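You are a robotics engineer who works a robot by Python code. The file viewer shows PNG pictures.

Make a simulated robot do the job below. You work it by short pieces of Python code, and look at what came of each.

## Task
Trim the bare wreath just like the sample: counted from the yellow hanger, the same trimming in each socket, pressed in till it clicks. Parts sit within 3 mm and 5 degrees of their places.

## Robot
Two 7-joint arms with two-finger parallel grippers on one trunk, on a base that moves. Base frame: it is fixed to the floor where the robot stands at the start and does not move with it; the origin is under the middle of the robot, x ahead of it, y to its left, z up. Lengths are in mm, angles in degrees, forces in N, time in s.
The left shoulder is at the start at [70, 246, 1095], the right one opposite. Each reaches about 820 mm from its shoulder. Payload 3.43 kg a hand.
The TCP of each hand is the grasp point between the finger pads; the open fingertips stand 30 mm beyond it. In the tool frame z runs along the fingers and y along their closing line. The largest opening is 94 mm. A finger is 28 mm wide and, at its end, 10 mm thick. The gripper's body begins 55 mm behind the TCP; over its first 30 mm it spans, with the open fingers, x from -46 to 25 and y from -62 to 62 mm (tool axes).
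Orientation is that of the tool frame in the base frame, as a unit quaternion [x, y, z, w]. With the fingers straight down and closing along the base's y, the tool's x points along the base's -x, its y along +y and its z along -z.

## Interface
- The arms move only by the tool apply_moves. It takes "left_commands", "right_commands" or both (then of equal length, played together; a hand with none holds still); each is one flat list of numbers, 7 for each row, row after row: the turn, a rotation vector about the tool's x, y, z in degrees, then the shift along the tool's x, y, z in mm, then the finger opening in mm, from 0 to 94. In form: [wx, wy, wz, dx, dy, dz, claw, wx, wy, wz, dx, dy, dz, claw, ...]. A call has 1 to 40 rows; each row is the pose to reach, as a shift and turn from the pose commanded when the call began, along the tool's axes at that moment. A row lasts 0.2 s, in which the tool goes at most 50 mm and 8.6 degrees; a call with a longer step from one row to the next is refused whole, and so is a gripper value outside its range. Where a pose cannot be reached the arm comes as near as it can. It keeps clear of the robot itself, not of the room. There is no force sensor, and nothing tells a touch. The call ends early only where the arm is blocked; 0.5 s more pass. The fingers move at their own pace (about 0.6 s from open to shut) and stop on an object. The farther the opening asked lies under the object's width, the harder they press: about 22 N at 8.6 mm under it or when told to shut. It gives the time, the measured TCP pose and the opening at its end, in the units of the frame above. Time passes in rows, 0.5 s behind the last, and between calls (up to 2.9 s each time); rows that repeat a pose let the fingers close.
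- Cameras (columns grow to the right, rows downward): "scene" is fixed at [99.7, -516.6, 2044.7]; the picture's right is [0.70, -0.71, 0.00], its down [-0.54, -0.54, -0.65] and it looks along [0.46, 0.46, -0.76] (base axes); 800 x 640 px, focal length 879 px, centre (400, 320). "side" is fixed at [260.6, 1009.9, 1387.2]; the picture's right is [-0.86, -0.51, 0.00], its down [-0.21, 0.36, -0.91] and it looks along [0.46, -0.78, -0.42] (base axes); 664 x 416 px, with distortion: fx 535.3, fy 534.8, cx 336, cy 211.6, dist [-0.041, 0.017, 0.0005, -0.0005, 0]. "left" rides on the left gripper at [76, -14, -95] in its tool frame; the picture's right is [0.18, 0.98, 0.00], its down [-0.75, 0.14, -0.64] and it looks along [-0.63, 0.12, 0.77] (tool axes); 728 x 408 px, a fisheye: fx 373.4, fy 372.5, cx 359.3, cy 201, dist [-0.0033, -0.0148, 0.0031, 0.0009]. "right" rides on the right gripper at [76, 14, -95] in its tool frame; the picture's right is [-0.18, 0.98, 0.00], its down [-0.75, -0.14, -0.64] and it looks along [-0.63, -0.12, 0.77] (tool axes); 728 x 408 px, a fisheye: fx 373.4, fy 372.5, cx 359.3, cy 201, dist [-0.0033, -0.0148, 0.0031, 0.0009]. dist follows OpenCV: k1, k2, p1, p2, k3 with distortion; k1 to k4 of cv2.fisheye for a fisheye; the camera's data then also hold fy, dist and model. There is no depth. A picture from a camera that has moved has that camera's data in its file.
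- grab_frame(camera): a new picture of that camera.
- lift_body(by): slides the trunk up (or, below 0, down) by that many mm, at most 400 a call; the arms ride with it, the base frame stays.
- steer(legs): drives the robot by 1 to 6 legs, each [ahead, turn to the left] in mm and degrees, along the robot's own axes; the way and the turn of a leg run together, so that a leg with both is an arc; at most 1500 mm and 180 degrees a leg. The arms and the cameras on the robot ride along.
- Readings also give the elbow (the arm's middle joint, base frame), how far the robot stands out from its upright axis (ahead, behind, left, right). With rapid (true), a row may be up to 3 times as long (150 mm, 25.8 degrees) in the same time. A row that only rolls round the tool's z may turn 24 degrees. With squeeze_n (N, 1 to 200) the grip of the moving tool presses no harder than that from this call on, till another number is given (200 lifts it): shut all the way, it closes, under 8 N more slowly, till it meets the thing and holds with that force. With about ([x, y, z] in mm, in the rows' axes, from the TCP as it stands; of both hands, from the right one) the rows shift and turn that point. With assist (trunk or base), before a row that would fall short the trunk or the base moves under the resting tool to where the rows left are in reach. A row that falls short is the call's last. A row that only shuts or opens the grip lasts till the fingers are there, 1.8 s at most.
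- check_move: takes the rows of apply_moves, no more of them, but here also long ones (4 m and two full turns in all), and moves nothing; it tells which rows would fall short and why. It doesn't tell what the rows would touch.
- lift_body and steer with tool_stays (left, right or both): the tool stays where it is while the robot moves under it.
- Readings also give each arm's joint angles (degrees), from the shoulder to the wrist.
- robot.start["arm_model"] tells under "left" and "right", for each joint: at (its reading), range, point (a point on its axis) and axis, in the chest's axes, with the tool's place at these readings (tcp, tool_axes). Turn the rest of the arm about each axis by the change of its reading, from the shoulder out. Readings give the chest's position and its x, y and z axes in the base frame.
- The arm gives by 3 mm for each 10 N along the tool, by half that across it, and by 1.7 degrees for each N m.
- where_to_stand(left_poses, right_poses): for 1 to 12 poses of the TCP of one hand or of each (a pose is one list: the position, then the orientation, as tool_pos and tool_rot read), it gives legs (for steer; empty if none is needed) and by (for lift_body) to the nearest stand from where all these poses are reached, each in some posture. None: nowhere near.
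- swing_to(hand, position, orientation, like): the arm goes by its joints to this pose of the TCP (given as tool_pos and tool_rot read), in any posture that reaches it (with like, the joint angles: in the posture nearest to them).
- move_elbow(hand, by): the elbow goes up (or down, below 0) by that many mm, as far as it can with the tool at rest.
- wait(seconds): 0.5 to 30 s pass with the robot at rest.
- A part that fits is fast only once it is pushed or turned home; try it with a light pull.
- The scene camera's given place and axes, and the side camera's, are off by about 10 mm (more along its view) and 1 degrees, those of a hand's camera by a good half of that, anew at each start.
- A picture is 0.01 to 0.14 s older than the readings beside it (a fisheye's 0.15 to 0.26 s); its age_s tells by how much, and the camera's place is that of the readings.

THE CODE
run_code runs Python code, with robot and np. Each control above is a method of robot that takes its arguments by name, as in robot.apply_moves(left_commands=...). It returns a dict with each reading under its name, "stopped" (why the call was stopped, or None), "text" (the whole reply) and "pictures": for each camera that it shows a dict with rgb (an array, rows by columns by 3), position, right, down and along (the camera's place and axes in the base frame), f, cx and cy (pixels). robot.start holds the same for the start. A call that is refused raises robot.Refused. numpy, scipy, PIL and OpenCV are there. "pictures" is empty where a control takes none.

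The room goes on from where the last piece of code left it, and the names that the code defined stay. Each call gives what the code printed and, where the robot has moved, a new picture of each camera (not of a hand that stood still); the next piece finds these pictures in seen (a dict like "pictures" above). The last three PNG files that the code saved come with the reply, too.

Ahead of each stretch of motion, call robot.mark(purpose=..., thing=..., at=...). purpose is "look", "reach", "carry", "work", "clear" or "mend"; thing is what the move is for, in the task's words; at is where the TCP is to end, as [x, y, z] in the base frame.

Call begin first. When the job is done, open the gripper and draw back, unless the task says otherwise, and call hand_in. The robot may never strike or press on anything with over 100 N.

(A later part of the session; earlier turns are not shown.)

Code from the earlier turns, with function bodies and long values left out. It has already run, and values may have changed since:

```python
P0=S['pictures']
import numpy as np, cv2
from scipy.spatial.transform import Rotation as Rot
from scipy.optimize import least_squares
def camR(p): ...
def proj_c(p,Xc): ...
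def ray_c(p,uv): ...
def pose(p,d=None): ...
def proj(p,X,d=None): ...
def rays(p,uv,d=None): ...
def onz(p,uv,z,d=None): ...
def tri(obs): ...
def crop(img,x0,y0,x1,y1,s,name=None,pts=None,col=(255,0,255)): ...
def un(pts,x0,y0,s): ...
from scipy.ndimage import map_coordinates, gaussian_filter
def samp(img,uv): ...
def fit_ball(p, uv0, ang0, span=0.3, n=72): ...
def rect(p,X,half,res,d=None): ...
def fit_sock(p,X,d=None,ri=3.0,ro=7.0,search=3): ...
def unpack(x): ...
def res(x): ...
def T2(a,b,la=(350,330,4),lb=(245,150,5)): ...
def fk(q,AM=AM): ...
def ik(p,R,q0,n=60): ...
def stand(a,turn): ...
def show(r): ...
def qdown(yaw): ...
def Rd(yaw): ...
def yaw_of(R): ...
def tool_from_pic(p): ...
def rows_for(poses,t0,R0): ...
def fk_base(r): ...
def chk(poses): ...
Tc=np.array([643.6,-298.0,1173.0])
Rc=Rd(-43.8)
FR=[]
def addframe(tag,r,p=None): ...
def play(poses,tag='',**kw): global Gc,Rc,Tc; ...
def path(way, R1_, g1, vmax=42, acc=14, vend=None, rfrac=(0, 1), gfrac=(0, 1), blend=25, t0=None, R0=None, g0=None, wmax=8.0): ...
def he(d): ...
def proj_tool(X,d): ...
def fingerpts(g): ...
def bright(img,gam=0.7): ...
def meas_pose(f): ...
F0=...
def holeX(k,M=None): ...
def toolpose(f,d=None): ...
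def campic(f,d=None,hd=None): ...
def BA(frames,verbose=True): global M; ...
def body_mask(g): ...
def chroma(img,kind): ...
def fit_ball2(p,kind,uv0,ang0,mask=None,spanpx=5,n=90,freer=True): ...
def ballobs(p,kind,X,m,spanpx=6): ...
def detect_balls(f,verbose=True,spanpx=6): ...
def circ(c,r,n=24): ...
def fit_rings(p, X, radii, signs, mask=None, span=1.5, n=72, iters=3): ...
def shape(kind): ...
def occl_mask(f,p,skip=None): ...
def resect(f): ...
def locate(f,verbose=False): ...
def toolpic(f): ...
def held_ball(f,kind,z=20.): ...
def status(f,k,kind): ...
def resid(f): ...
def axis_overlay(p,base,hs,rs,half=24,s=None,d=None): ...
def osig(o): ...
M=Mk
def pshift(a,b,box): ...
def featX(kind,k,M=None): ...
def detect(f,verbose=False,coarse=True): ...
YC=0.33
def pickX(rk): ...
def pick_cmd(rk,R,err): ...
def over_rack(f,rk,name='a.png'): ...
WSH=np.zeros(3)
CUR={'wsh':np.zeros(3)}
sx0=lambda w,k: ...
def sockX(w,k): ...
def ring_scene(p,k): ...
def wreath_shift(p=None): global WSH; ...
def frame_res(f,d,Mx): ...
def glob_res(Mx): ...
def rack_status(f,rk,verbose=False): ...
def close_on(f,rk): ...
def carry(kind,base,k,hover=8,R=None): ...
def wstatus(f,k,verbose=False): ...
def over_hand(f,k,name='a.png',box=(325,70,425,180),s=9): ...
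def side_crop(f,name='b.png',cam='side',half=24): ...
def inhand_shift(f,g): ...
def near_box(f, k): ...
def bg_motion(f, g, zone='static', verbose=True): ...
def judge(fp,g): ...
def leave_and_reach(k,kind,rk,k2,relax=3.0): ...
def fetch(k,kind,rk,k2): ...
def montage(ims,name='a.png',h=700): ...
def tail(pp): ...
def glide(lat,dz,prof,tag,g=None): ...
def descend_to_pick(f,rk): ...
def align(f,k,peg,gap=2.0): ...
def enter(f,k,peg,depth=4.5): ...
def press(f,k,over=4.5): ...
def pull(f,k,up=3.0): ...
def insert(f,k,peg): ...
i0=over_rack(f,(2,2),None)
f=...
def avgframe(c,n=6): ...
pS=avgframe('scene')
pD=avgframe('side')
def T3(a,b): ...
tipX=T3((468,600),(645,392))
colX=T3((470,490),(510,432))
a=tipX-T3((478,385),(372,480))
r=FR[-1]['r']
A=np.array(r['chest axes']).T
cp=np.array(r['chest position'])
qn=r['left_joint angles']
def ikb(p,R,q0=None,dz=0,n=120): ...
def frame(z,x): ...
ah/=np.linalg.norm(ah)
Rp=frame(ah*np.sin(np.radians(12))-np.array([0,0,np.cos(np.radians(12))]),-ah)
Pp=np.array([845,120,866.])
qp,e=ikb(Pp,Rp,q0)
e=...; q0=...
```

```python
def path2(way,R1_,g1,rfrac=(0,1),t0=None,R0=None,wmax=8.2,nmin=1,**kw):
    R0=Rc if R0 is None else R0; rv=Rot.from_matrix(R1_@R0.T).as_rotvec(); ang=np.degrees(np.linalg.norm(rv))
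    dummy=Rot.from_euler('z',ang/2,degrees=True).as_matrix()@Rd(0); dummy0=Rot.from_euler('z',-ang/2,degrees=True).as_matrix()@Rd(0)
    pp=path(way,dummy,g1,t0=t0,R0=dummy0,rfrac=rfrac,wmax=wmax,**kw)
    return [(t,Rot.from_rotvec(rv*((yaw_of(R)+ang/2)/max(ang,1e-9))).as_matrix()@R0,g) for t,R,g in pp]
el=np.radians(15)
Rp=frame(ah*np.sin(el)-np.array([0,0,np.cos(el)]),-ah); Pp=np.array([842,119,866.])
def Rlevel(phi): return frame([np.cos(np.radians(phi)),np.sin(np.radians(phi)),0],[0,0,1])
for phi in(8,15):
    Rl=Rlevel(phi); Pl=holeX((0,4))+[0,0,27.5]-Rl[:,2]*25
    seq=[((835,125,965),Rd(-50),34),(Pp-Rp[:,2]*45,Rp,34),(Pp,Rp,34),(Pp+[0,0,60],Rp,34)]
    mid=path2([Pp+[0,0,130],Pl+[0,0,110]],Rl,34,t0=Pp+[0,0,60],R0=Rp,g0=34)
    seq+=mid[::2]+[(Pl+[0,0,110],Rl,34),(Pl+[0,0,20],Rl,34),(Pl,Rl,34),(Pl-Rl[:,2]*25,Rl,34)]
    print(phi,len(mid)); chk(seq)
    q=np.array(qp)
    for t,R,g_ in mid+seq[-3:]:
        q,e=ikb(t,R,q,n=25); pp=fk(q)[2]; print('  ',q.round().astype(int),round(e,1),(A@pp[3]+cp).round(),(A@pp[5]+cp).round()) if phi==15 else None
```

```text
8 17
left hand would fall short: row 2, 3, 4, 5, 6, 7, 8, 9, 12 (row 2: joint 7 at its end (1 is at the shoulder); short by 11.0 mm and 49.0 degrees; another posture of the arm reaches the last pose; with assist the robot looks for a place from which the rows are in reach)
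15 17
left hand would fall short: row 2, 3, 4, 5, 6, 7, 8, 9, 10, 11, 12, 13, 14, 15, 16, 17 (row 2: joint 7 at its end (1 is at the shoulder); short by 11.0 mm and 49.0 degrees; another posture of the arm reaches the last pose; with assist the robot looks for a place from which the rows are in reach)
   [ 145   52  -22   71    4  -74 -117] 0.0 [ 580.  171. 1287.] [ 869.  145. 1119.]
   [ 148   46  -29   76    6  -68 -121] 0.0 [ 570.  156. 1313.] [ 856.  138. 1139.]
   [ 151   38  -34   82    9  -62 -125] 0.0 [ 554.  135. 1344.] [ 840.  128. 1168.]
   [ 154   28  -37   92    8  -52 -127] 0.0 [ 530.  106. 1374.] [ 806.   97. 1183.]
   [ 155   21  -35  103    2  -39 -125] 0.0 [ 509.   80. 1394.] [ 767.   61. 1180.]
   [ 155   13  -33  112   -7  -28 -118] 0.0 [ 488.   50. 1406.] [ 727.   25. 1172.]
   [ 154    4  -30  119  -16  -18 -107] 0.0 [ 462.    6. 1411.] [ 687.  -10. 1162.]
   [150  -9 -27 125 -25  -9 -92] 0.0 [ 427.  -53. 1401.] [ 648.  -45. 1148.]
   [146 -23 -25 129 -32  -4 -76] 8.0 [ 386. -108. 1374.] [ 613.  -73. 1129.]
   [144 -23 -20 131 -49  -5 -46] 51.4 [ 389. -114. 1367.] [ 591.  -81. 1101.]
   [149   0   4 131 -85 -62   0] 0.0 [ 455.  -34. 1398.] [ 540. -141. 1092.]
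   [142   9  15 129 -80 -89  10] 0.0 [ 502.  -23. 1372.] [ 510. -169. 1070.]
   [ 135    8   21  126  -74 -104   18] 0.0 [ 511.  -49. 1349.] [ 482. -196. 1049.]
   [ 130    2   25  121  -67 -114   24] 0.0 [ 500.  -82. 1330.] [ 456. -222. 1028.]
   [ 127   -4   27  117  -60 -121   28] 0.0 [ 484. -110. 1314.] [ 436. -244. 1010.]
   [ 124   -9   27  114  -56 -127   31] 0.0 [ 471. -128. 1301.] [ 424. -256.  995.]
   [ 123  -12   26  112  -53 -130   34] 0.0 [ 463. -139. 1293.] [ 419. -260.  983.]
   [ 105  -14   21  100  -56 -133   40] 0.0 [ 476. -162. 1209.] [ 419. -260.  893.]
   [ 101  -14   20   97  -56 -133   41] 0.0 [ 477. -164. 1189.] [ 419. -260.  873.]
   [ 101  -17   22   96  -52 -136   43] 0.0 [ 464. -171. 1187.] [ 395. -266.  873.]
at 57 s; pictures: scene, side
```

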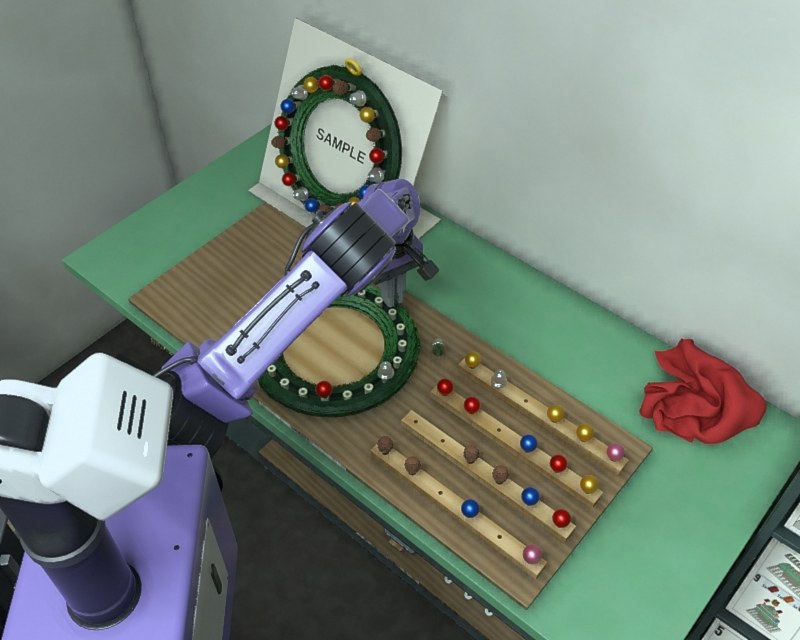

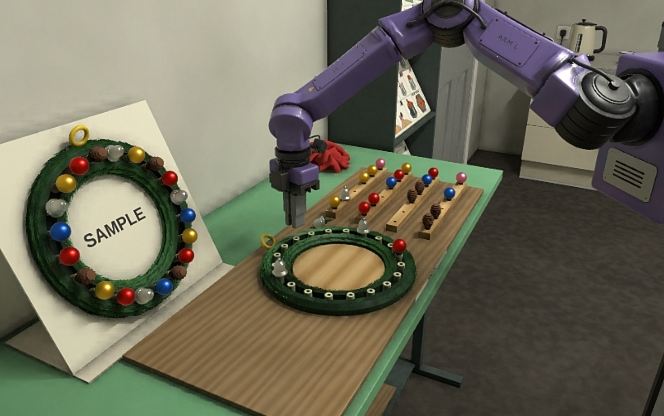

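```python
def rows_for(poses,t0,R0):
    out=[]; prev=np.zeros(3)
    for t,R,g in poses:
        v=np.degrees(Rot.from_matrix(R0.T@R).as_rotvec()); n=np.linalg.norm(v)
        if n>1e-6:
            alt=v/n*(n-360)
            if np.linalg.norm(alt-prev)<np.linalg.norm(v-prev): v=alt
        prev=v; out+=list(v)+list(R0.T@(np.array(t)-t0))+[float(g)]
    return [float(round(x,4)) for x in out]
def spline_route(keys,n,g):
    # smooth route through key poses [(u,pos,R)], eased at both ends
    from scipy.interpolate import PchipInterpolator
    from scipy.spatial.transform import RotationSpline
    u=np.array([k[0] for k in keys]); P=PchipInterpolator(u,np.array([k[1] for k in keys],float)); RS=RotationSpline(u,Rot.from_matrix([k[2] for k in keys]))
    v=np.minimum(1,np.minimum((np.arange(n)+0.6)/3,(n-np.arange(n)-0.4)/3)); s=np.cumsum(v)/v.sum()
    return [(P(x),RS(min(x,1)).as_matrix(),g) for x in s]
def steps(pp,t0=None,R0=None):
    T=[Tc if t0 is None else t0]+[p[0] for p in pp]; R=[Rc if R0 is None else R0]+[p[1] for p in pp]
    return max(np.linalg.norm(np.array(b)-a) for a,b in zip(T,T[1:])),max(np.degrees(np.linalg.norm(Rot.from_matrix(a.T@b).as_rotvec())) for a,b in zip(R,R[1:]))
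def Rpitch(phi,p): return Rot.from_rotvec(Rlevel(phi)[:,1]*np.radians(-p)).as_matrix()@Rlevel(phi)
print(Rpitch(41,105).round(2),Rp.round(2))
Rl=Rlevel(14); Pl=holeX((0,4))+[0,0,27.5]-Rl[:,2]*25
keys=[(0,Pp+[0,0,50],Rp),(0.2,(830,90,975),Rpitch(48,75)),(0.45,(800,10,1000),Rpitch(58,30)),(0.7,(720,-120,990),Rpitch(42,3)),(0.9,Pl+[8,8,100],Rlevel(20)),(1,Pl+[0,0,60],Rl)]
mid=spline_route(keys,24,34); print(steps(mid,keys[0][1],Rp))
q=np.array(qp)
for t,R,g_ in mid:
    q,e=ikb(t,R,q,n=8); pp=fk(q)[2]; print('  ',t.round(),q.round().astype(int),round(e,1),(A@pp[3]+cp).round(),(A@pp[5]+cp).round())
chk([((835,125,965),Rd(-50),34),((845,125,940),Rd(-110),34),(Pp-Rp[:,2]*45,Rp,34),(Pp,Rp,34),(Pp+[0,0,50],Rp,34)]+mid+[(Pl,Rl,34),(Pl-Rl[:,2]*25,Rl,34)])
```

```text
[[ 0.73  0.66 -0.2 ]
 [ 0.63 -0.75 -0.17]
 [-0.26 -0.   -0.97]] [[ 0.73  0.65 -0.2 ]
 [ 0.63 -0.76 -0.17]
 [-0.26  0.   -0.97]]
(np.float64(39.6046877624447), np.float64(9.108271183964968))
   [842. 118. 920.] [ 141   55  -18   68    4  -77 -115] 0.0 [ 586.  175. 1271.] [ 876.  147. 1104.]
   [841. 116. 929.] [ 145   51  -22   72    2  -72 -114] 0.0 [ 580.  168. 1290.] [ 865.  137. 1116.]
   [839. 111. 943.] [ 148   44  -27   79    0  -64 -113] 0.0 [ 569.  151. 1317.] [ 849.  120. 1133.]
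   [836. 104. 958.] [ 149   36  -31   86   -1  -56 -111] 0.0 [ 557.  124. 1343.] [ 829.   97. 1148.]
   [832.  96. 970.] [ 148   28  -33   91   -3  -48 -108] 0.0 [ 544.   88. 1362.] [ 809.   72. 1157.]
   [829.  86. 978.] [ 145   19  -35   96   -4  -42 -103] 0.0 [ 531.   44. 1371.] [ 790.   42. 1158.]
   [824.  75. 984.] [141   9 -36 100  -5 -37 -96] 0.0 [ 515.   -7. 1369.] [ 773.    8. 1155.]
   [820.  61. 991.] [136  -1 -37 102  -6 -36 -86] 0.0 [ 496.  -57. 1356.] [ 756.  -28. 1146.]
   [814.  45. 996.] [131 -10 -37 102 -10 -38 -73] 0.0 [ 477.  -97. 1337.] [ 741.  -65. 1133.]
   [807.  27. 999.] [128 -15 -36 102 -17 -43 -59] 0.0 [ 462. -121. 1320.] [ 727. -100. 1115.]
   [ 799.    9. 1000.] [127 -17 -31 101 -26 -51 -42] 0.1 [ 457. -130. 1312.] [ 712. -131. 1094.]
   [789. -13. 999.] [127 -15 -24 100 -35 -63 -27] 0.1 [ 461. -128. 1312.] [ 694. -160. 1072.]
   [776. -37. 998.] [127 -12 -15  99 -42 -76 -14] 0.1 [ 472. -120. 1313.] [ 671. -187. 1051.]
   [761. -64. 996.] [126  -9  -7  99 -46 -89  -3] 0.1 [ 482. -116. 1309.] [ 646. -211. 1032.]
   [743. -90. 993.] [ 125   -7    0   99  -48 -100    5] 0.0 [ 488. -115. 1303.] [ 617. -231. 1015.]
   [ 725. -115.  991.] [ 123   -7    5  100  -49 -108   12] 0.0 [ 490. -117. 1298.] [ 587. -245. 1003.]
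   [ 702. -137.  988.] [ 123   -7   10  102  -50 -115   17] 0.0 [ 487. -121. 1295.] [ 552. -254.  993.]
   [ 670. -161.  985.] [ 123   -9   15  105  -50 -120   23] 0.0 [ 479. -128. 1293.] [ 509. -262.  987.]
   [ 638. -183.  981.] [ 122  -11   20  107  -49 -125   28] 0.0 [ 469. -136. 1290.] [ 469. -268.  981.]
   [ 616. -198.  976.] [ 121  -12   23  108  -49 -128   32] 0.0 [ 463. -142. 1286.] [ 439. -269.  976.]
   [ 607. -205.  967.] [ 120  -13   24  109  -51 -130   34] 0.0 [ 465. -146. 1278.] [ 427. -265.  967.]
   [ 604. -209.  950.] [ 116  -13   24  108  -53 -131   36] 0.0 [ 467. -151. 1264.] [ 421. -261.  950.]
   [ 602. -210.  937.] [ 114  -13   23  107  -55 -131   37] 0.0 [ 470. -154. 1252.] [ 419. -258.  937.]
   [ 602. -210.  933.] [ 113  -13   23  107  -55 -132   38] 0.0 [ 471. -154. 1248.] [ 418. -256.  933.]
every row is in reach
at 57 s; pictures: scene, side
```

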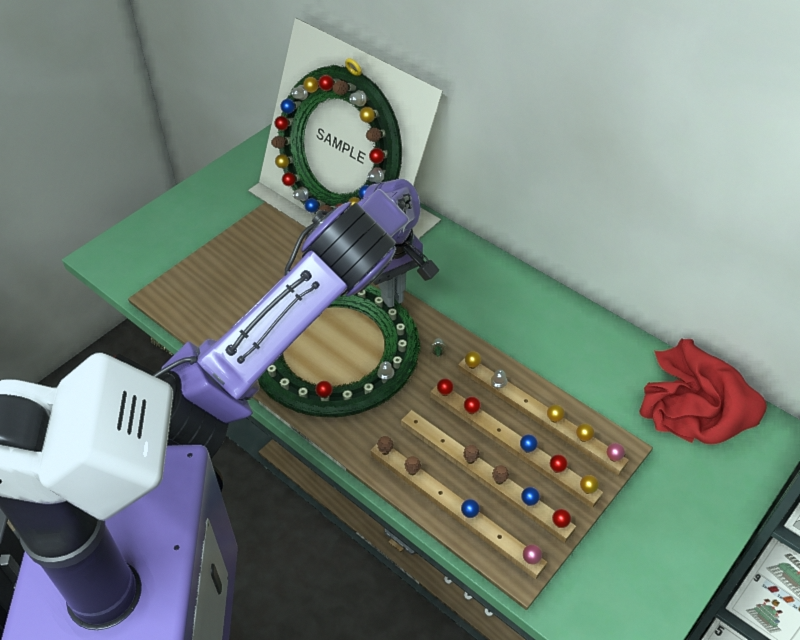

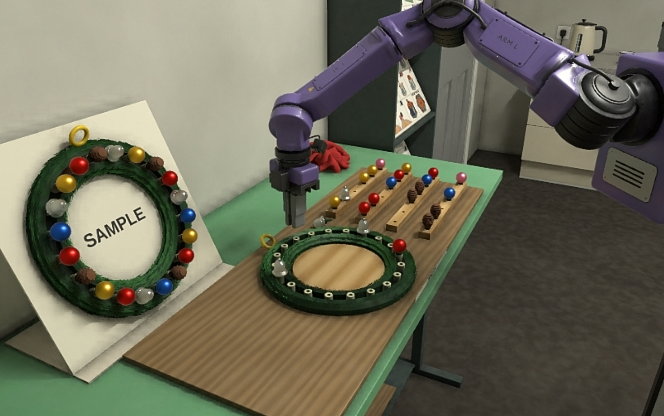

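```python
robot.mark(purpose='mend',thing='fallen bell',at=[842,119,866])
pp=tail(path([(824,205,945),(830,108,945)],Rd(-50),34,rfrac=(0.05,1),gfrac=(0.1,0.6)))
print(len(pp),steps(pp))
fA=play(pp,'over fallen bell'); wreath_shift(); fA['wsh']=WSH.copy(); fA['loose']=1.5; print(locate(fA)); resid(fA)
uv=proj(campic(fA),[829,107,842])[0]; print(uv); crop(bright(fA['p']['rgb'],0.8),uv[0]-60,uv[1]-45,uv[0]+60,uv[1]+45,10,'a.png')
```

```text
24 (np.float64(6.408888871238666), np.float64(7.876901528574714))
[36] over fallen bell t=62.2 stopped=None cmd=[830. 108. 945.] err=[-0.4  0.4  1.2][-2.87 -0.66  0.47][-0.4  -0.65  0.83] ang=[ 0.16 -0.2  -0.05] gap=33.7 q=[138  26 -40  85  30 -56 -47] chestz=1163.8
   wreath shift [0.92 0.15 0.44] n 12 rms 0.1
(10, np.float64(0.07307709162351417), array([0.24, 0.22, 0.43, 0.07, 0.09, 0.05]))
     ball (1, 5) [-0.05 -0.04];     ball (2, 0) [-0.07  0.01];     ball (2, 1) [-0.04 -0.04];     ball (2, 3) [-0.31  0.51];     ball (2, 4) [-0.05 -0.2 ];     ball (2, 5) [-0.03 -0.  ];     hole (0, 2) [0.04 0.06];     hole (1, 0) [0.05 0.07];     hole (1, 1) [ 0.05 -0.05];     hole (2, 2) [ 0.08 -0.07];
[362.74  75.03]
at 62 s; pictures: scene, left, side, a.png
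```

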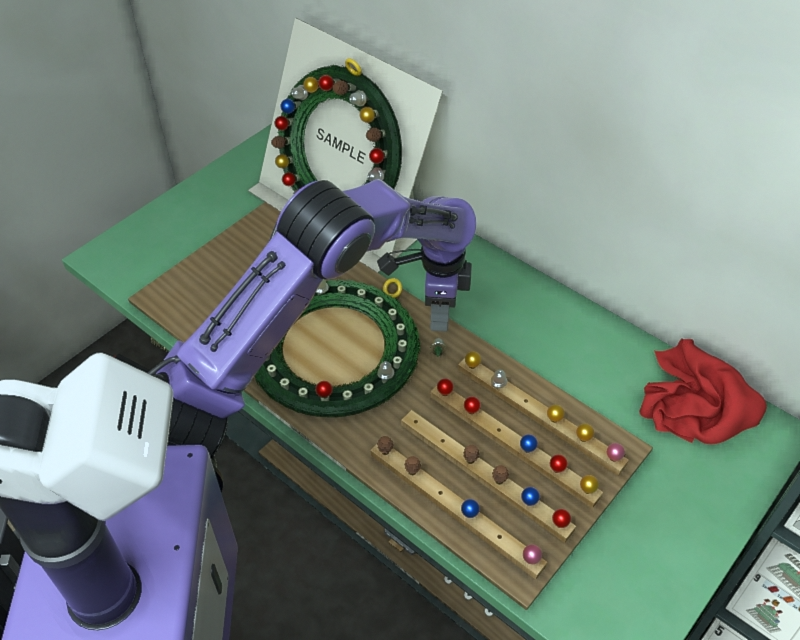

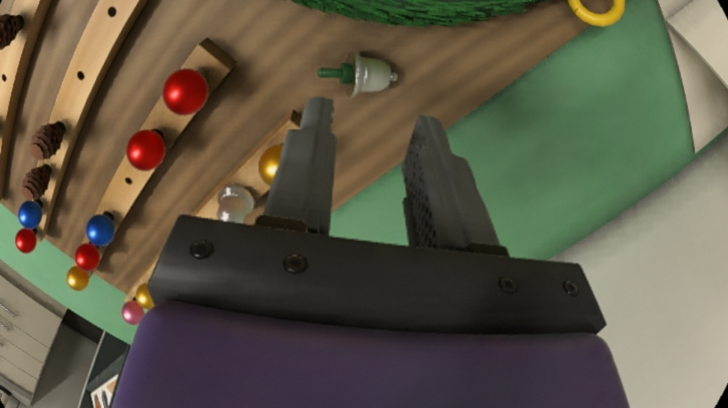

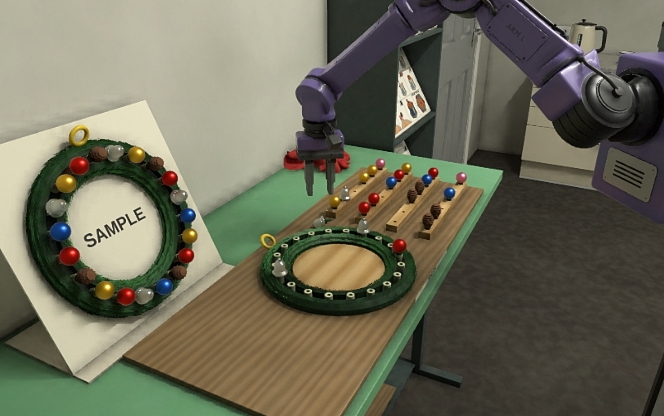

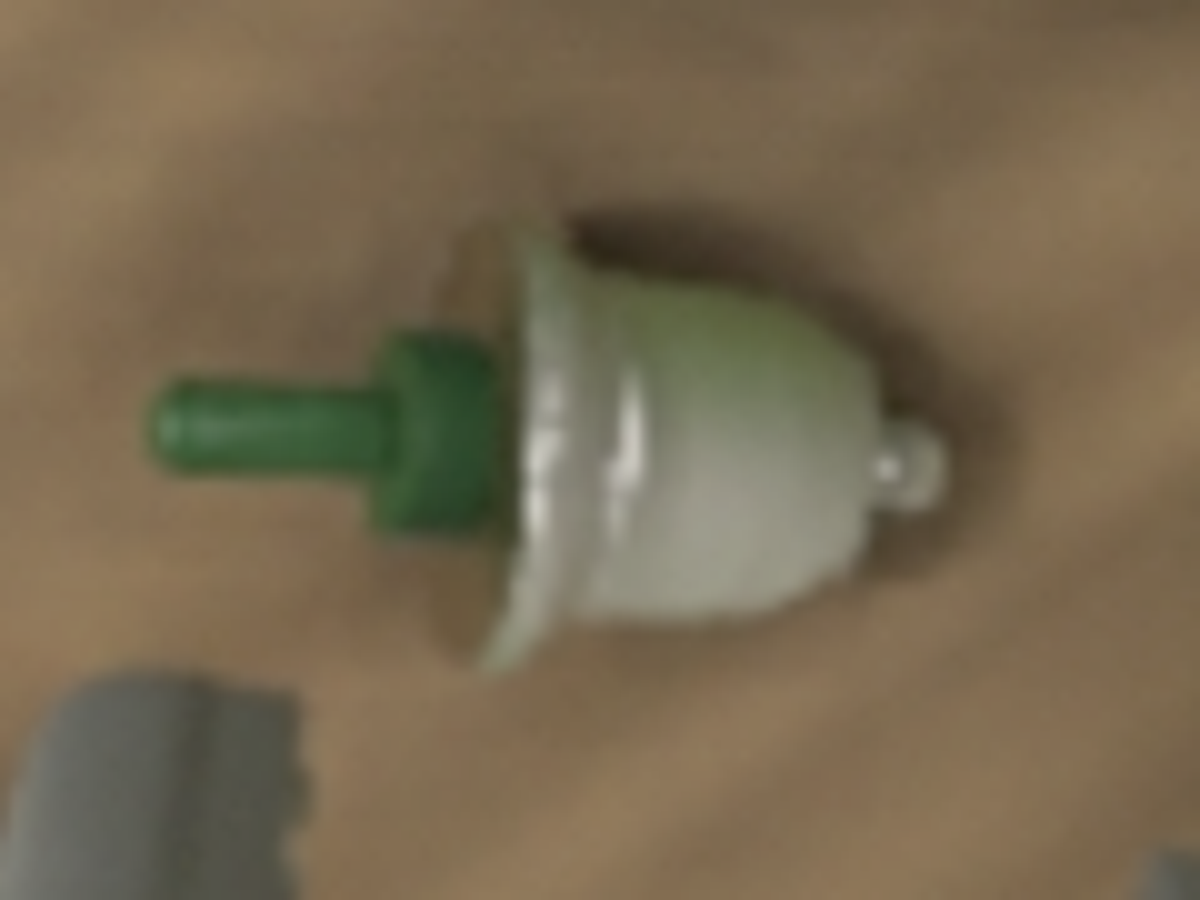

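```python
pA=campic(fA); x0,y0=int(round(uv[0]-60)),int(round(uv[1]-45))
uA={k:un([v],x0,y0,10) for k,v in dict(knob=(905,468),tip=(152,425),rimT=(528,222),rimB=(482,672),col=(383,432)).items()}
pS=avgframe('scene'); pD=avgframe('side')
crop(bright(pD['rgb'],0.8),297,197,347,243,18,'b.png')
for k,(a_,b_) in dict(tip=((468,612),(645,390)),col=((470,500),(525,428))).items():
    ob=[(pA,uA[k],None),(pS,un([a_],412,322,18),M['scene']),(pD,un([b_],297,197,18),M['side'])]; X=tri(ob); print(k,X,[np.round(proj(p,X,d)[0]-u[0],1) for p,u,d in ob])
print('knob',tri([(pA,uA['knob'],None),(pD,un([(280,520)],297,197,18),M['side'])]))
# board height from the wood grain seen in two hand-camera frames
def ncc_plane(f1,f2,c,half,zs):
    out=[]
    for z in zs:
        a=rect(campic(f1),np.r_[c,z],half,0.5)[0].mean(2); b=rect(campic(f2),np.r_[c,z],half,0.5)[0].mean(2)
        a=gaussian_filter(a,1.5)-gaussian_filter(a,12); b=gaussian_filter(b,1.5)-gaussian_filter(b,12); out.append((a*b).sum()/np.sqrt((a*a).sum()*(b*b).sum()))
    return zs[int(np.argmax(out))],round(max(out),2)
zs=np.arange(820,842,0.25)
for f1,f2,c in((fA,FR[26],(795,85)),(fA,FR[26],(725,60)),(FR[13],FR[26],(720,62)),(FR[13],fA,(660,65)),(FR[13],FR[26],(665,62)),(FR[1],FR[24],(660,-150)),(FR[2],FR[24],(660,-100))): print(c,ncc_plane(f1,f2,c,14,zs))
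print('disc',ncc_plane(FR[16],FR[26],(704,241),40,np.arange(825,855,0.5)))
```

```text
tip [808.48  89.55 848.88] [array([-1.2,  0.1]), array([-0.1, -0.1]), array([-0.3,  0.1])]
col [819.19  99.48 846.  ] [array([1.2, 0.4]), array([-0.2,  0.5]), array([-0. , -0.3])]
knob [843.   119.24 835.1 ]
(795, 85) (np.float64(828.5), np.float64(0.86))
(725, 60) (np.float64(830.5), np.float64(0.57))
(720, 62) (np.float64(821.5), np.float64(0.37))
(660, 65) (np.float64(841.75), np.float64(0.19))
(665, 62) (np.float64(841.75), np.float64(0.39))
(660, -150) (np.float64(838.75), np.float64(0.5))
(660, -100) (np.float64(829.75), np.float64(0.85))
disc (np.float64(837.0), np.float64(0.97))
at 62 s; pictures: b.png
```

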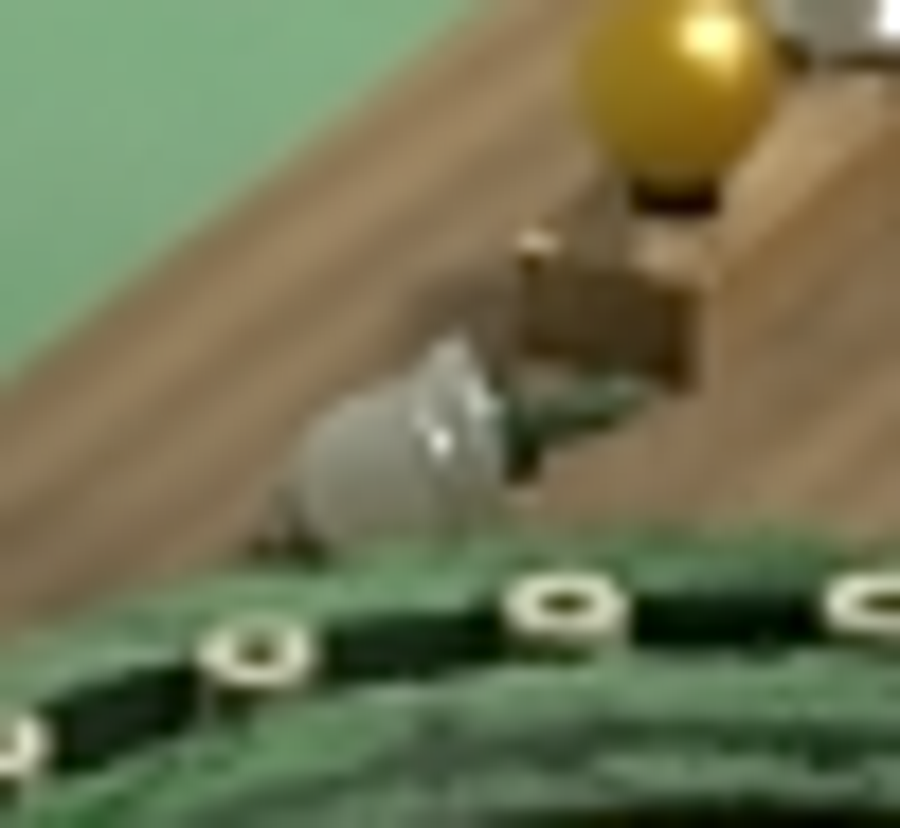

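```python
TIPX=np.array([808.5,89.6,848.9]); KNOB=np.array([843.0,119.2,835.1]); ax=(TIPX-KNOB)/np.linalg.norm(TIPX-KNOB); RIM=TIPX-ax*20
Rp=frame(-np.array([0,0,1.])+ax*ax[2],-ax); print(Rp.round(3),RIM)
Pp=RIM-Rp@np.array([-6,YC,24.]); print(Pp,'lowest corner',(Pp+Rp@[14,0,30])[2])
t,R=toolpose(fA); errc=t-Tc; print(errc)
OPB=38
pp=tail(path2([Pp-Rp[:,2]*62-errc,Pp-Rp[:,2]*32-errc],Rp,OPB,rfrac=(0,0.9),blend=10)); print(len(pp),steps(pp))
fB=play(pp,'hover fallen bell'); fB['wsh']=WSH.copy(); fB['loose']=1.5; print(locate(fB)); resid(fB)
t,R=toolpose(fB); print('rim in tool',R.T@(RIM-t),'axis',R.T@ax,t-Tc)
def bell_model(tip,ax):
    e1=np.cross(ax,[0,0,1.]); e1/=np.linalg.norm(e1); e2=np.cross(ax,e1); ph=np.linspace(0,2*np.pi,28,endpoint=False); C=np.cos(ph)[:,None]*e1+np.sin(ph)[:,None]*e2
    return np.r_[tip-ax*20+13.4*C,(tip-ax*2.5+2.6*C)[::2],[tip,tip-ax*47.5]]
pB=campic(fB); uvB=proj(pB,RIM)[0]; xb,yb=int(uvB[0]-55),int(uvB[1]-55); print(xb,yb)
crop(bright(fB['p']['rgb'],0.8),xb,yb,xb+110,yb+110,9,'a.png',proj(pB,bell_model(TIPX,ax)))
crop(bright(fA['p']['rgb'],0.8),x0,y0,x0+120,y0+90,8,'b.png',proj(pA,bell_model(TIPX,ax)))
```

```text
[[ 0.73  0.65 -0.22]
 [ 0.62 -0.76 -0.19]
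 [-0.29  0.   -0.96]] [823.02 102.06 843.09]
[832.46 110.59 864.31] lowest corner 831.5392198751952
[-1.03  0.98  0.78]
19 (np.float64(4.432963198138196), np.float64(7.850562052912746))
[37] hover fallen bell t=66.1 stopped=None cmd=[840.54 115.67 894.16] err=[ 0.86  0.33 -0.26][-0.54 -0.52 -1.77][ 0.56  0.28 -0.82] ang=[-0.17  0.11 -0.01] gap=37.2 q=[ 132   55  -15   63   10  -79 -119] chestz=1163.6
(8, np.float64(0.1310842352052685), array([0.22, 0.11, 0.28, 0.07, 0.06, 0.03]))
     sock 2 [ 0.06 -0.01];     sock 3 [ 0.07 -0.01];     sock 4 [-0.04  0.04];     sock 6 [-0.43 -0.05];     sock 7 [-0.02 -0.05];     sock 9 [-0.01 -0.05];     sock 10 [0.1  0.09];     sock 11 [0.2  0.23];
rim in tool [-8.91 -1.56 56.  ] axis [-1.  0.  0.] [ 2.19  1.52 -0.07]
306 68
at 66 s; pictures: scene, left, side, a.png, b.png
```

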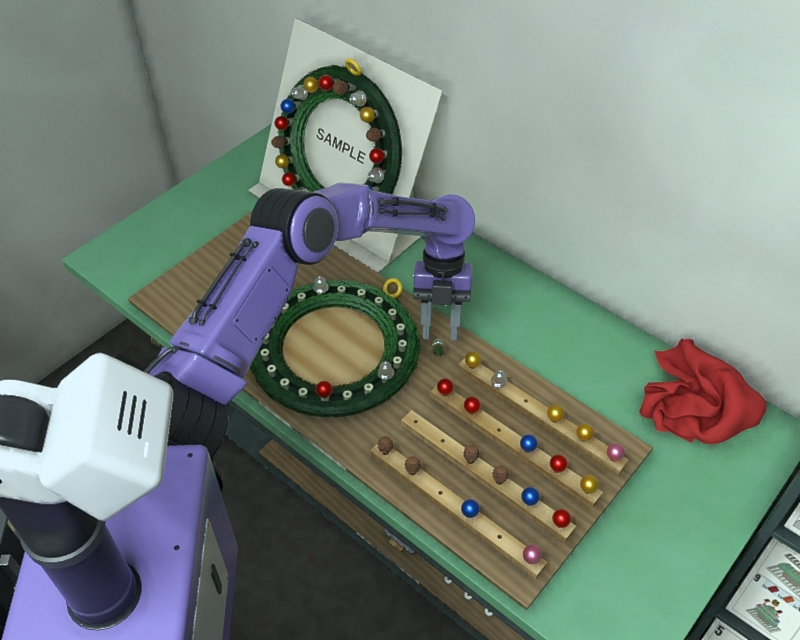

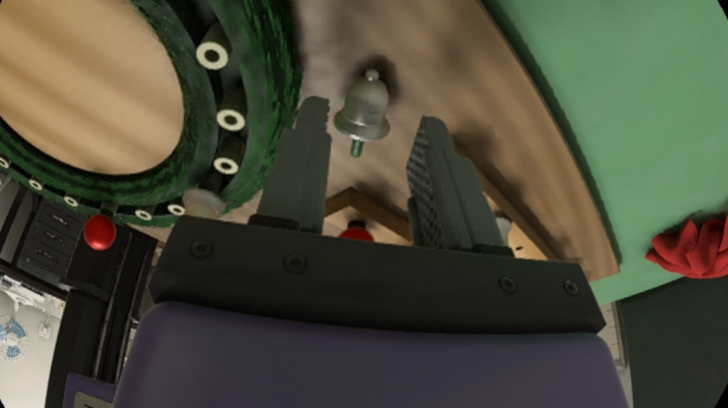

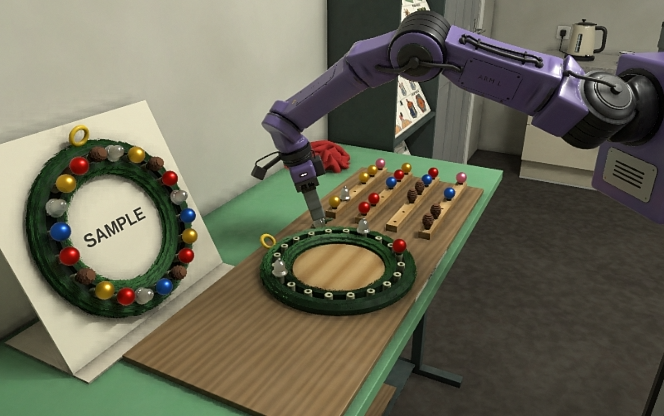

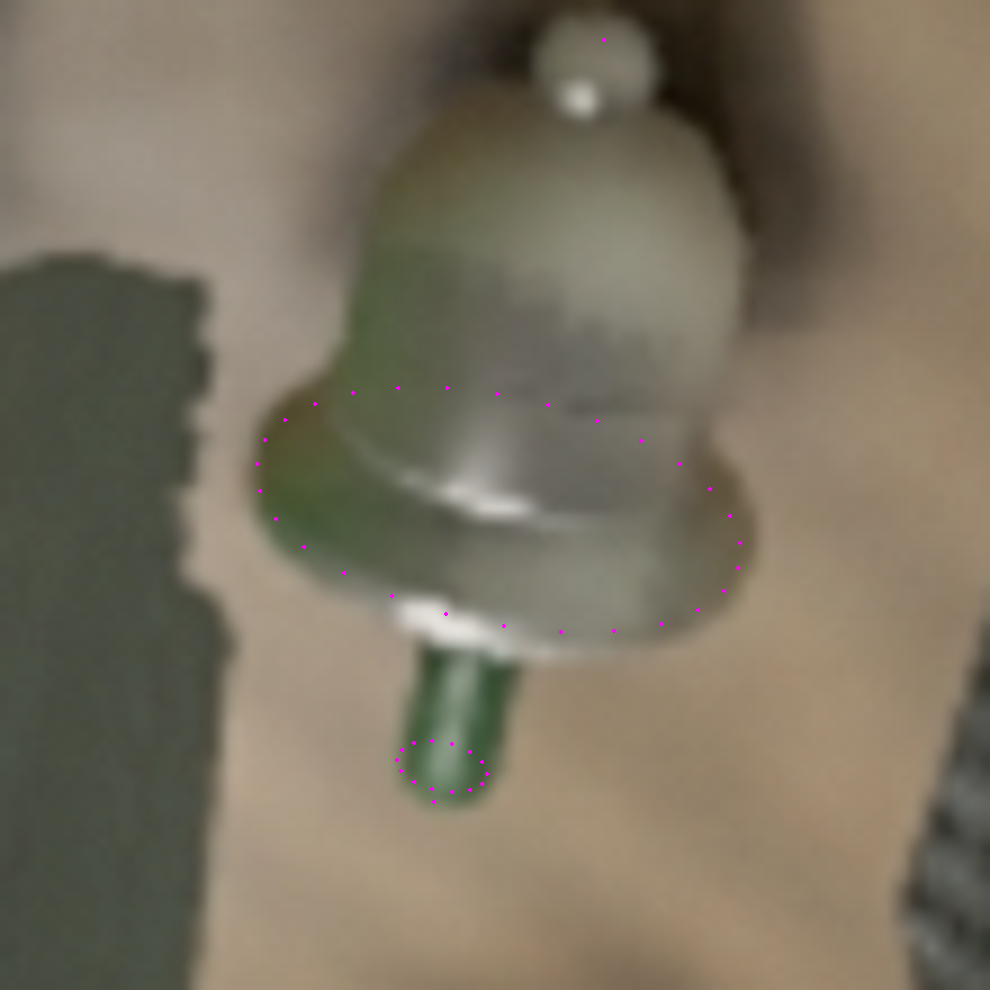

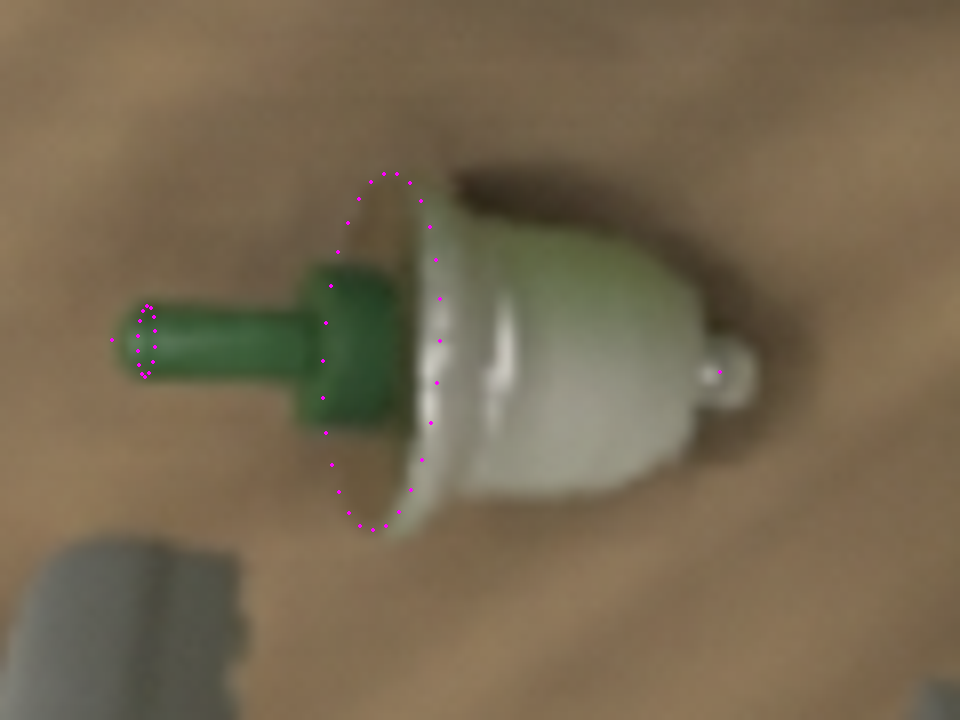

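```python
idx=[0,1,2,3,6,13,14,17,23,25,26,27,32,33,35,36,37]
for i in idx:
    f_=FR[i]; f_['loose']=2.5 if i in(1,2) else 1.15
    if i in(17,26,27,35): f_['where']=None; f_['usep']=False; locate(f_)
BAF=[F0]+[FR[i] for i in idx]; BA(BAF)
pA=campic(fA); pB=campic(fB)
def fit_bell(obs,tip0,ax0):
    # obs: (picture, delta, distance from the peg tip along the axis, uv, sigma px)
    def unp(x): a=Rot.from_rotvec(np.r_[x[3:5]@np.array([np.cross(ax0,[0,0,1.]),np.cross(ax0,np.cross(ax0,[0,0,1.]))])]).apply(ax0); return tip0+x[:3],a
    def fn(x):
        t,a=unp(x); L={'peg':2.6,'knob':x[5]}
        return np.r_[np.concatenate([(proj(p,t-a*L[k],d)[0]-np.ravel(u))/s for p,d,k,u,s in obs]),(x[5]-46.5)/2]
    s=least_squares(fn,np.r_[np.zeros(5),46.5]); print('res',fn(s.x).round(1),'knob at',s.x[5]); return unp(s.x)+(s.x[5],)
obs=[(pA,None,'knob',un([(908,468)],x0,y0,10),.3),(pA,None,'peg',un([(197,427)],x0,y0,10),.3),(pB,None,'knob',un([(596,70)],xb,yb,9),.3),(pB,None,'peg',un([(446,762)],xb,yb,9),.3),
     (pS,M['scene'],'peg',un([(468,585)],412,322,18),.6),(pD,M['side'],'peg',un([(622,397)],297,197,18),.6),(pD,M['side'],'knob',un([(285,518)],297,197,18),.8)]
TIPX,ax,LK=fit_bell(obs,TIPX,ax); print(TIPX,ax,np.degrees(np.arcsin(ax[2])))
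def bell_model(tip,ax,Lr=19.3,rr=13.7):
    e1=np.cross(ax,[0,0,1.] if abs(ax[2])<0.9 else [1,0,0]); e1/=np.linalg.norm(e1); e2=np.cross(ax,e1); ph=np.linspace(0,2*np.pi,28,endpoint=False); C=np.cos(ph)[:,None]*e1+np.sin(ph)[:,None]*e2
    return np.r_[tip-ax*Lr+rr*C,(tip-ax*2.6+2.6*C)[::2],[tip,tip-ax*LK]]
RIM=TIPX-ax*19.5; t,R=toolpose(fB); print('rim',RIM,'in tool',R.T@(RIM-t),'axis',R.T@ax,t-Tc)
montage([crop(bright(fB['p']['rgb'],0.8),xb,yb,xb+110,yb+110,9,None,proj(pB,bell_model(TIPX,ax))),crop(bright(fA['p']['rgb'],0.8),x0,y0,x0+120,y0+90,8,None,proj(pA,bell_model(TIPX,ax)))],h=720)
```

```text
he [ -5.61   6.41 -10.81  -0.22   0.37   0.06] +- [0.18 0.48 0.71 0.04 0.05 0.06]
w [703.43 241.12 854.67 119.89   3.84] +- [0.35 0.33 0.81 0.14 0.07]
grid [610.35  19.64   3.83  74.89  55.94] +- [0.3  0.27 0.07 0.09 0.07]
z [864.61 846.51  13.66] +- [0.82 0.82 0.03]
tip [13.38 29.96  1.04] +- [0.17 0.68 0.18]
tipres [-0.16 -0.08 -0.99 -0.8   0.08 -0.56  0.23  0.58  0.78  0.14 -0.08  0.9 ] off max 0.25450601097047476
  start 27 rms 0.09 d [-0.35 -0.14 -0.74  0.06 -0.06 -0.01] tool-cmd 
  after steer 8 rms 0.06 d [-0.61 -0.19  0.33  0.01 -0.    0.01] tool-cmd [-0.75 -0.13  0.19]
  hover1 9 rms 0.06 d [ 0.05 -0.63 -0.05  0.03  0.01 -0.01] tool-cmd [-1.2  -0.14 -0.56]
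  at ball 5 rms 0.04 d [-0.48  0.31 -0.46 -0.06  0.09 -0.03] tool-cmd [-1.09 -0.29 -0.46]
  closed 4 rms 0.03 d [-0.46  0.3  -0.62 -0.01  0.06 -0.03] tool-cmd [-1.05 -0.44 -0.78]
  over 8 settled 11 rms 0.1 d [ 0.37 -1.12 -0.36 -0.01 -0.03  0.01] tool-cmd [-1.95  0.05  0.02]
  over rack (1, 0) 14 rms 0.07 d [ 1.43  0.54  0.95 -0.    0.    0.03] tool-cmd [-1.74 -1.27  1.94]
  at (1, 0) 12 rms 0.05 d [0.31 0.18 1.03 0.02 0.01 0.02] tool-cmd [-1.55 -1.04  0.63]
  aligned 17 9 rms 0.05 d [ 0.05 -0.07 -0.09  0.04  0.05  0.01] tool-cmd [-1.37 -1.68  0.61]
  over rack (1, 1) 11 rms 0.05 d [-0.05 -0.72  0.5   0.02 -0.06  0.01] tool-cmd [-0.52 -0.53 -0.35]
  closed (1, 1) 11 rms 0.05 d [ 0.05 -0.02 -0.09 -0.01 -0.04 -0.05] tool-cmd [-0.49 -0.15 -0.59]
  over 5 13 rms 0.08 d [-0.03  0.24 -0.51 -0.01 -0.06  0.08] tool-cmd [-1.16 -1.04 -0.73]
  aligned 5 14 rms 0.05 d [-0.62 -0.1  -0.72  0.03 -0.01  0.02] tool-cmd [-0.85 -1.37 -0.79]
  over rack (2, 2) 5 rms 0.06 d [ 0.49  0.22 -0.38  0.01 -0.02 -0.06] tool-cmd [-1.59  0.14 -0.22]
  at (2, 2) 4 rms 0.07 d [ 0.29 -0.06 -0.08  0.01 -0.01 -0.02] tool-cmd [-1.3  -0.32 -0.26]
  over 1 6 rms 0.04 d [-1.04 -0.34 -0.02  0.01  0.02 -0.1 ] tool-cmd [-2.08 -0.82 -1.32]
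  over fallen bell 10 rms 0.07 d [-0.07  0.42 -0.11  0.07  0.04  0.07] tool-cmd [-1.46  0.19  0.73]
  hover fallen bell 8 rms 0.13 d [ 0.23  0.49  0.99 -0.01 -0.08  0.01] tool-cmd [0.47 0.48 0.02]
res [-0.6  1.1 -0.1  0.5 -0.8 -0.6 -0.4 -0.2  0.   0.5 -0.5  0.1 -0.5 -1.  -0.1] knob at 46.32720172387652
[807.91  89.76 850.15] [-0.73 -0.64  0.25] 14.22840444333223
rim [822.11 102.22 845.35] in tool [-8.18 -1.89 53.51] axis [-1.    0.01  0.05] [0.47 0.48 0.02]
at 66 s; pictures: a.png
```

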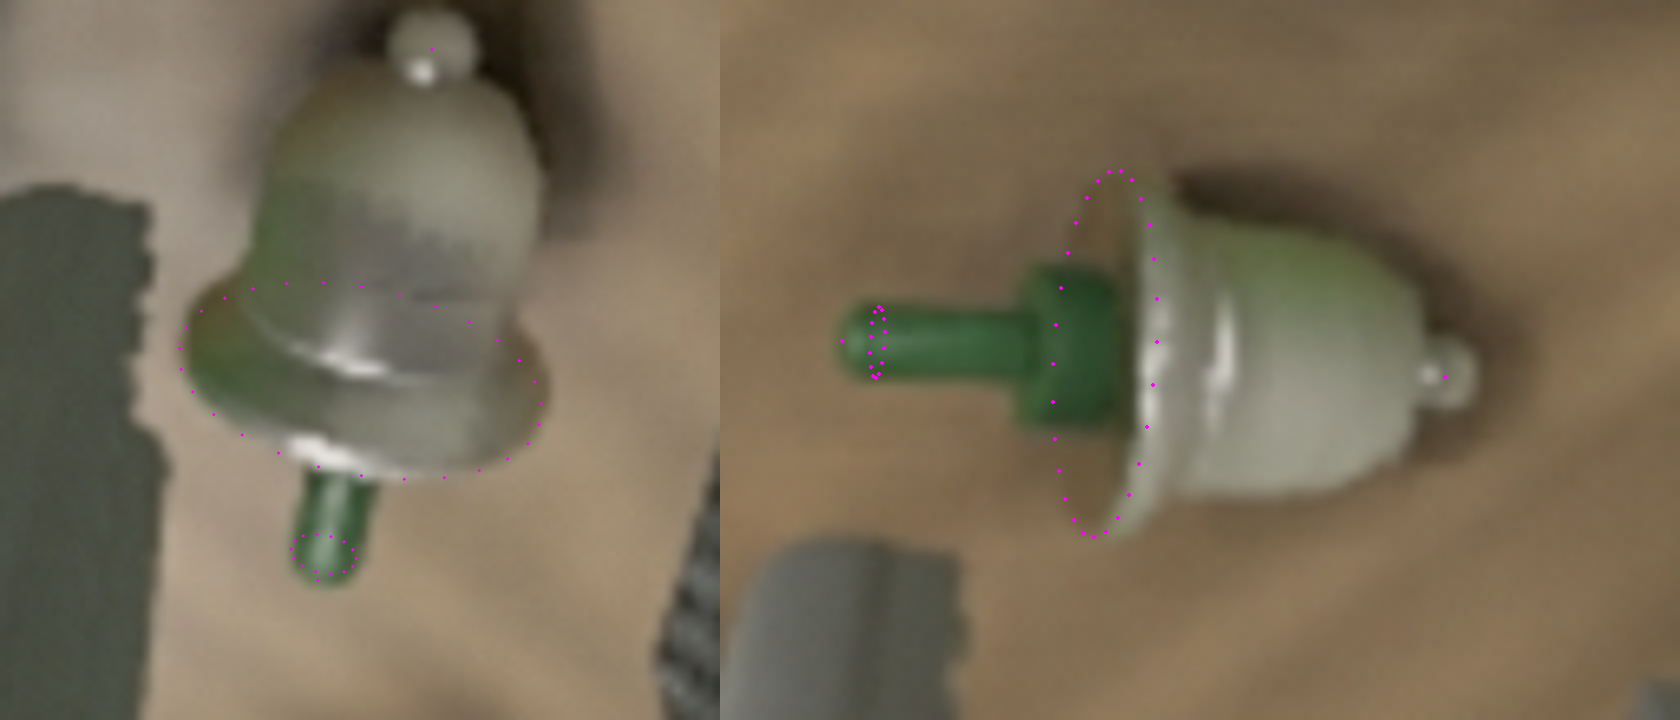

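```python
t,R=toolpose(FR[3]); bz=R.T@(featX('ball',(0,4))-t); print('first ball in tool',bz,[held_ball(FR[i],'red',bz[2])[:2] for i in(4,6,10)])
for i in(19,29): 
    f_=FR[i]; CUR['wsh']=f_['wsh']; resect(f_); t,R=toolpose(f_); print('seated bell, socket in tool',R.T@(sockX(M['w'],17 if i==19 else 5)-t))
CUR['wsh']=WSH.copy()
YC=float(np.mean([held_ball(FR[i],'red',bz[2])[0][1] for i in(4,6,10)])); print('YC',YC)
RIM=TIPX-ax*20; Rp=frame(-np.array([0,0,1.])+ax*ax[2],-ax); Pp=RIM-Rp@np.array([-6,YC,23.])
t,R=toolpose(fB); errc=t-Tc; Rcmd=Rp@R.T@Rc; Rcmd=(Rc@R.T)@Rp; print('lowest corner',(Pp+Rp@[13.4,0,30])[2],'turn',np.degrees(Rot.from_matrix(Rc.T@Rcmd).as_rotvec()))
tg=Pp-errc; z=Rp[:,2]; Rm=Rot.from_matrix([Rc,Rcmd]).mean([1,3]).as_matrix()
OPB=36
fC=play([(tg-z*24,Rm,OPB),(tg-z*14,Rcmd,OPB),(tg-z*5,Rcmd,OPB),(tg-z*0.8,Rcmd,OPB),(tg-z*0.1,Rcmd,OPB),(tg,Rcmd,OPB),(tg,Rcmd,OPB)],'at fallen bell')
fC['wsh']=WSH.copy(); fC['loose']=1.5; print(locate(fC)); t,R=toolpose(fC); print('rim in tool',R.T@(RIM-t),'axis',R.T@ax,t-Tc)
crop(bright(fC['p']['rgb'],0.7),310,95,440,235,7,'a.png',proj(campic(fC),bell_model(TIPX,ax,20)))
```

```text
first ball in tool [ 1.19 -0.01 18.01] [(array([ 1.06,  0.09, 18.01]), array([ 0.5 ,  0.24, 18.94])), (array([ 0.97,  0.08, 18.01]), array([ 0.56,  0.19, 18.68])), (array([ 0.98,  0.05, 18.01]), array([ 0.61,  0.15, 18.63]))]
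seated bell, socket in tool [ 1.42 -0.25 42.26]
seated bell, socket in tool [ 1.13  0.1  41.63]
YC 0.07389385854945374
lowest corner 833.6778546627628 turn [ 0.    2.7  -0.69]
[38] at fallen bell t=67.8 stopped=None cmd=[830.58 109.69 866.03] err=[-0.08 -0.69 -0.33][ 0.06  0.5  -0.66][ 0.39 -0.28 -0.68] ang=[-0.21 -0.1  -0.  ] gap=36.4 q=[ 132   54  -16   68    7  -69 -120] chestz=1163.6
(5, np.float64(0.04582442765379931), array([0.2 , 0.07, 0.21, 0.1 , 0.05, 0.03]))
rim in tool [-4.9  -0.08 22.45] axis [-1.  0.  0.] [-0.32 -0.44 -0.25]
at 68 s; pictures: scene, left, side, a.png
```

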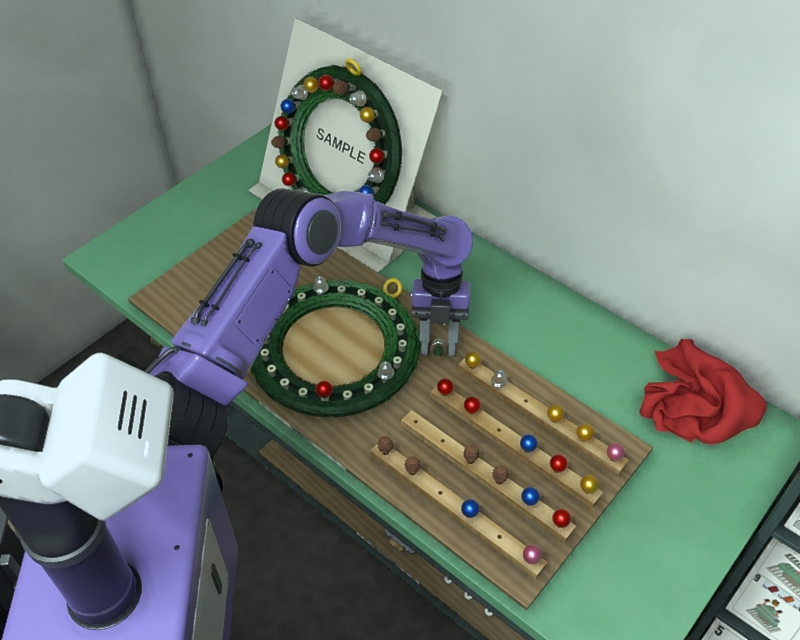

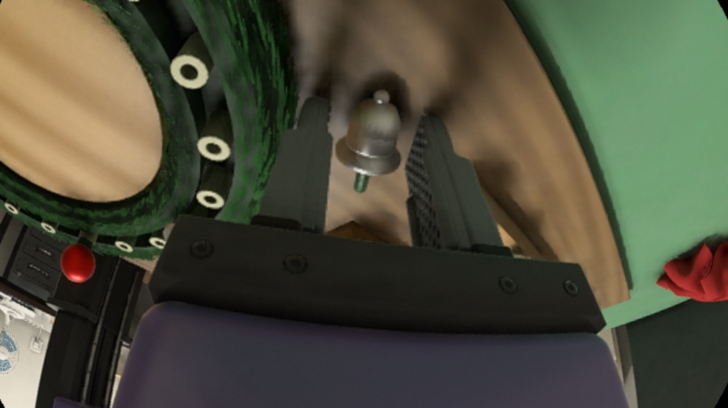

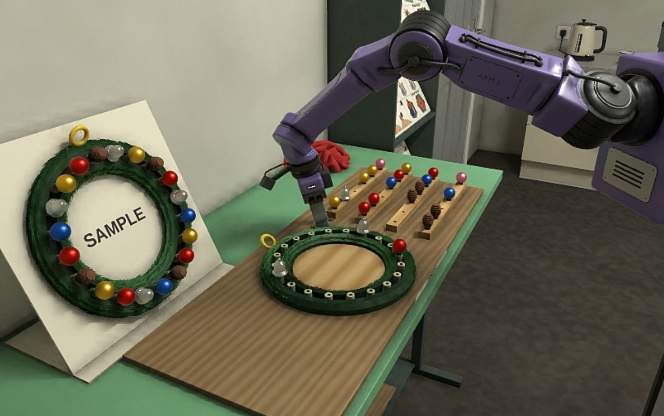

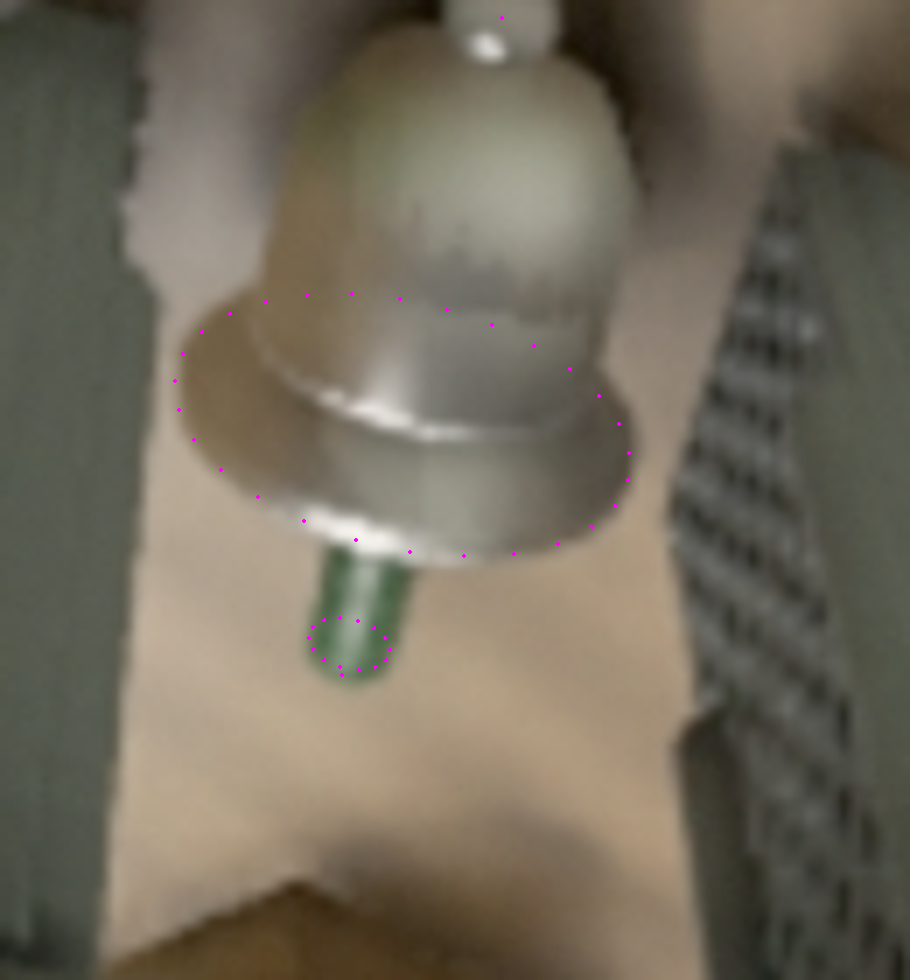

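```python
t,R=toolpose(fC); tipT=R.T@(TIPX-t); axT=R.T@ax
fD=play([(Tc,Rc,29),(Tc,Rc,24),(Tc,Rc,14),(Tc,Rc,14),(Tc,Rc,14)],'closed on fallen bell')
crop(bright(fD['p']['rgb'],0.7),310,80,440,220,7,'a.png',proj_tool(bell_model(tipT,axT,20),M['he']))
print(tipT,axT,'knob',pshift(fC['p']['rgb'],fD['p']['rgb'],(368,86,394,110)),'peg',pshift(fC['p']['rgb'],fD['p']['rgb'],(350,176,372,198)))
```

```text
[39] closed on fallen bell t=69.2 stopped=None cmd=[830.58 109.69 866.03] err=[-1.28  0.31  0.37][-1.22  0.18 -1.99][-0.14 -0.75 -0.4 ] ang=[-0.21 -0.1  -0.  ] gap=26.4 q=[ 132   54  -16   68    7  -69 -120] chestz=1163.6
[-24.9   -0.08  22.46] [-1.  0.  0.] knob [1.33 1.08] peg [-0.88  0.22]
at 69 s; pictures: scene, left, side, a.png
```

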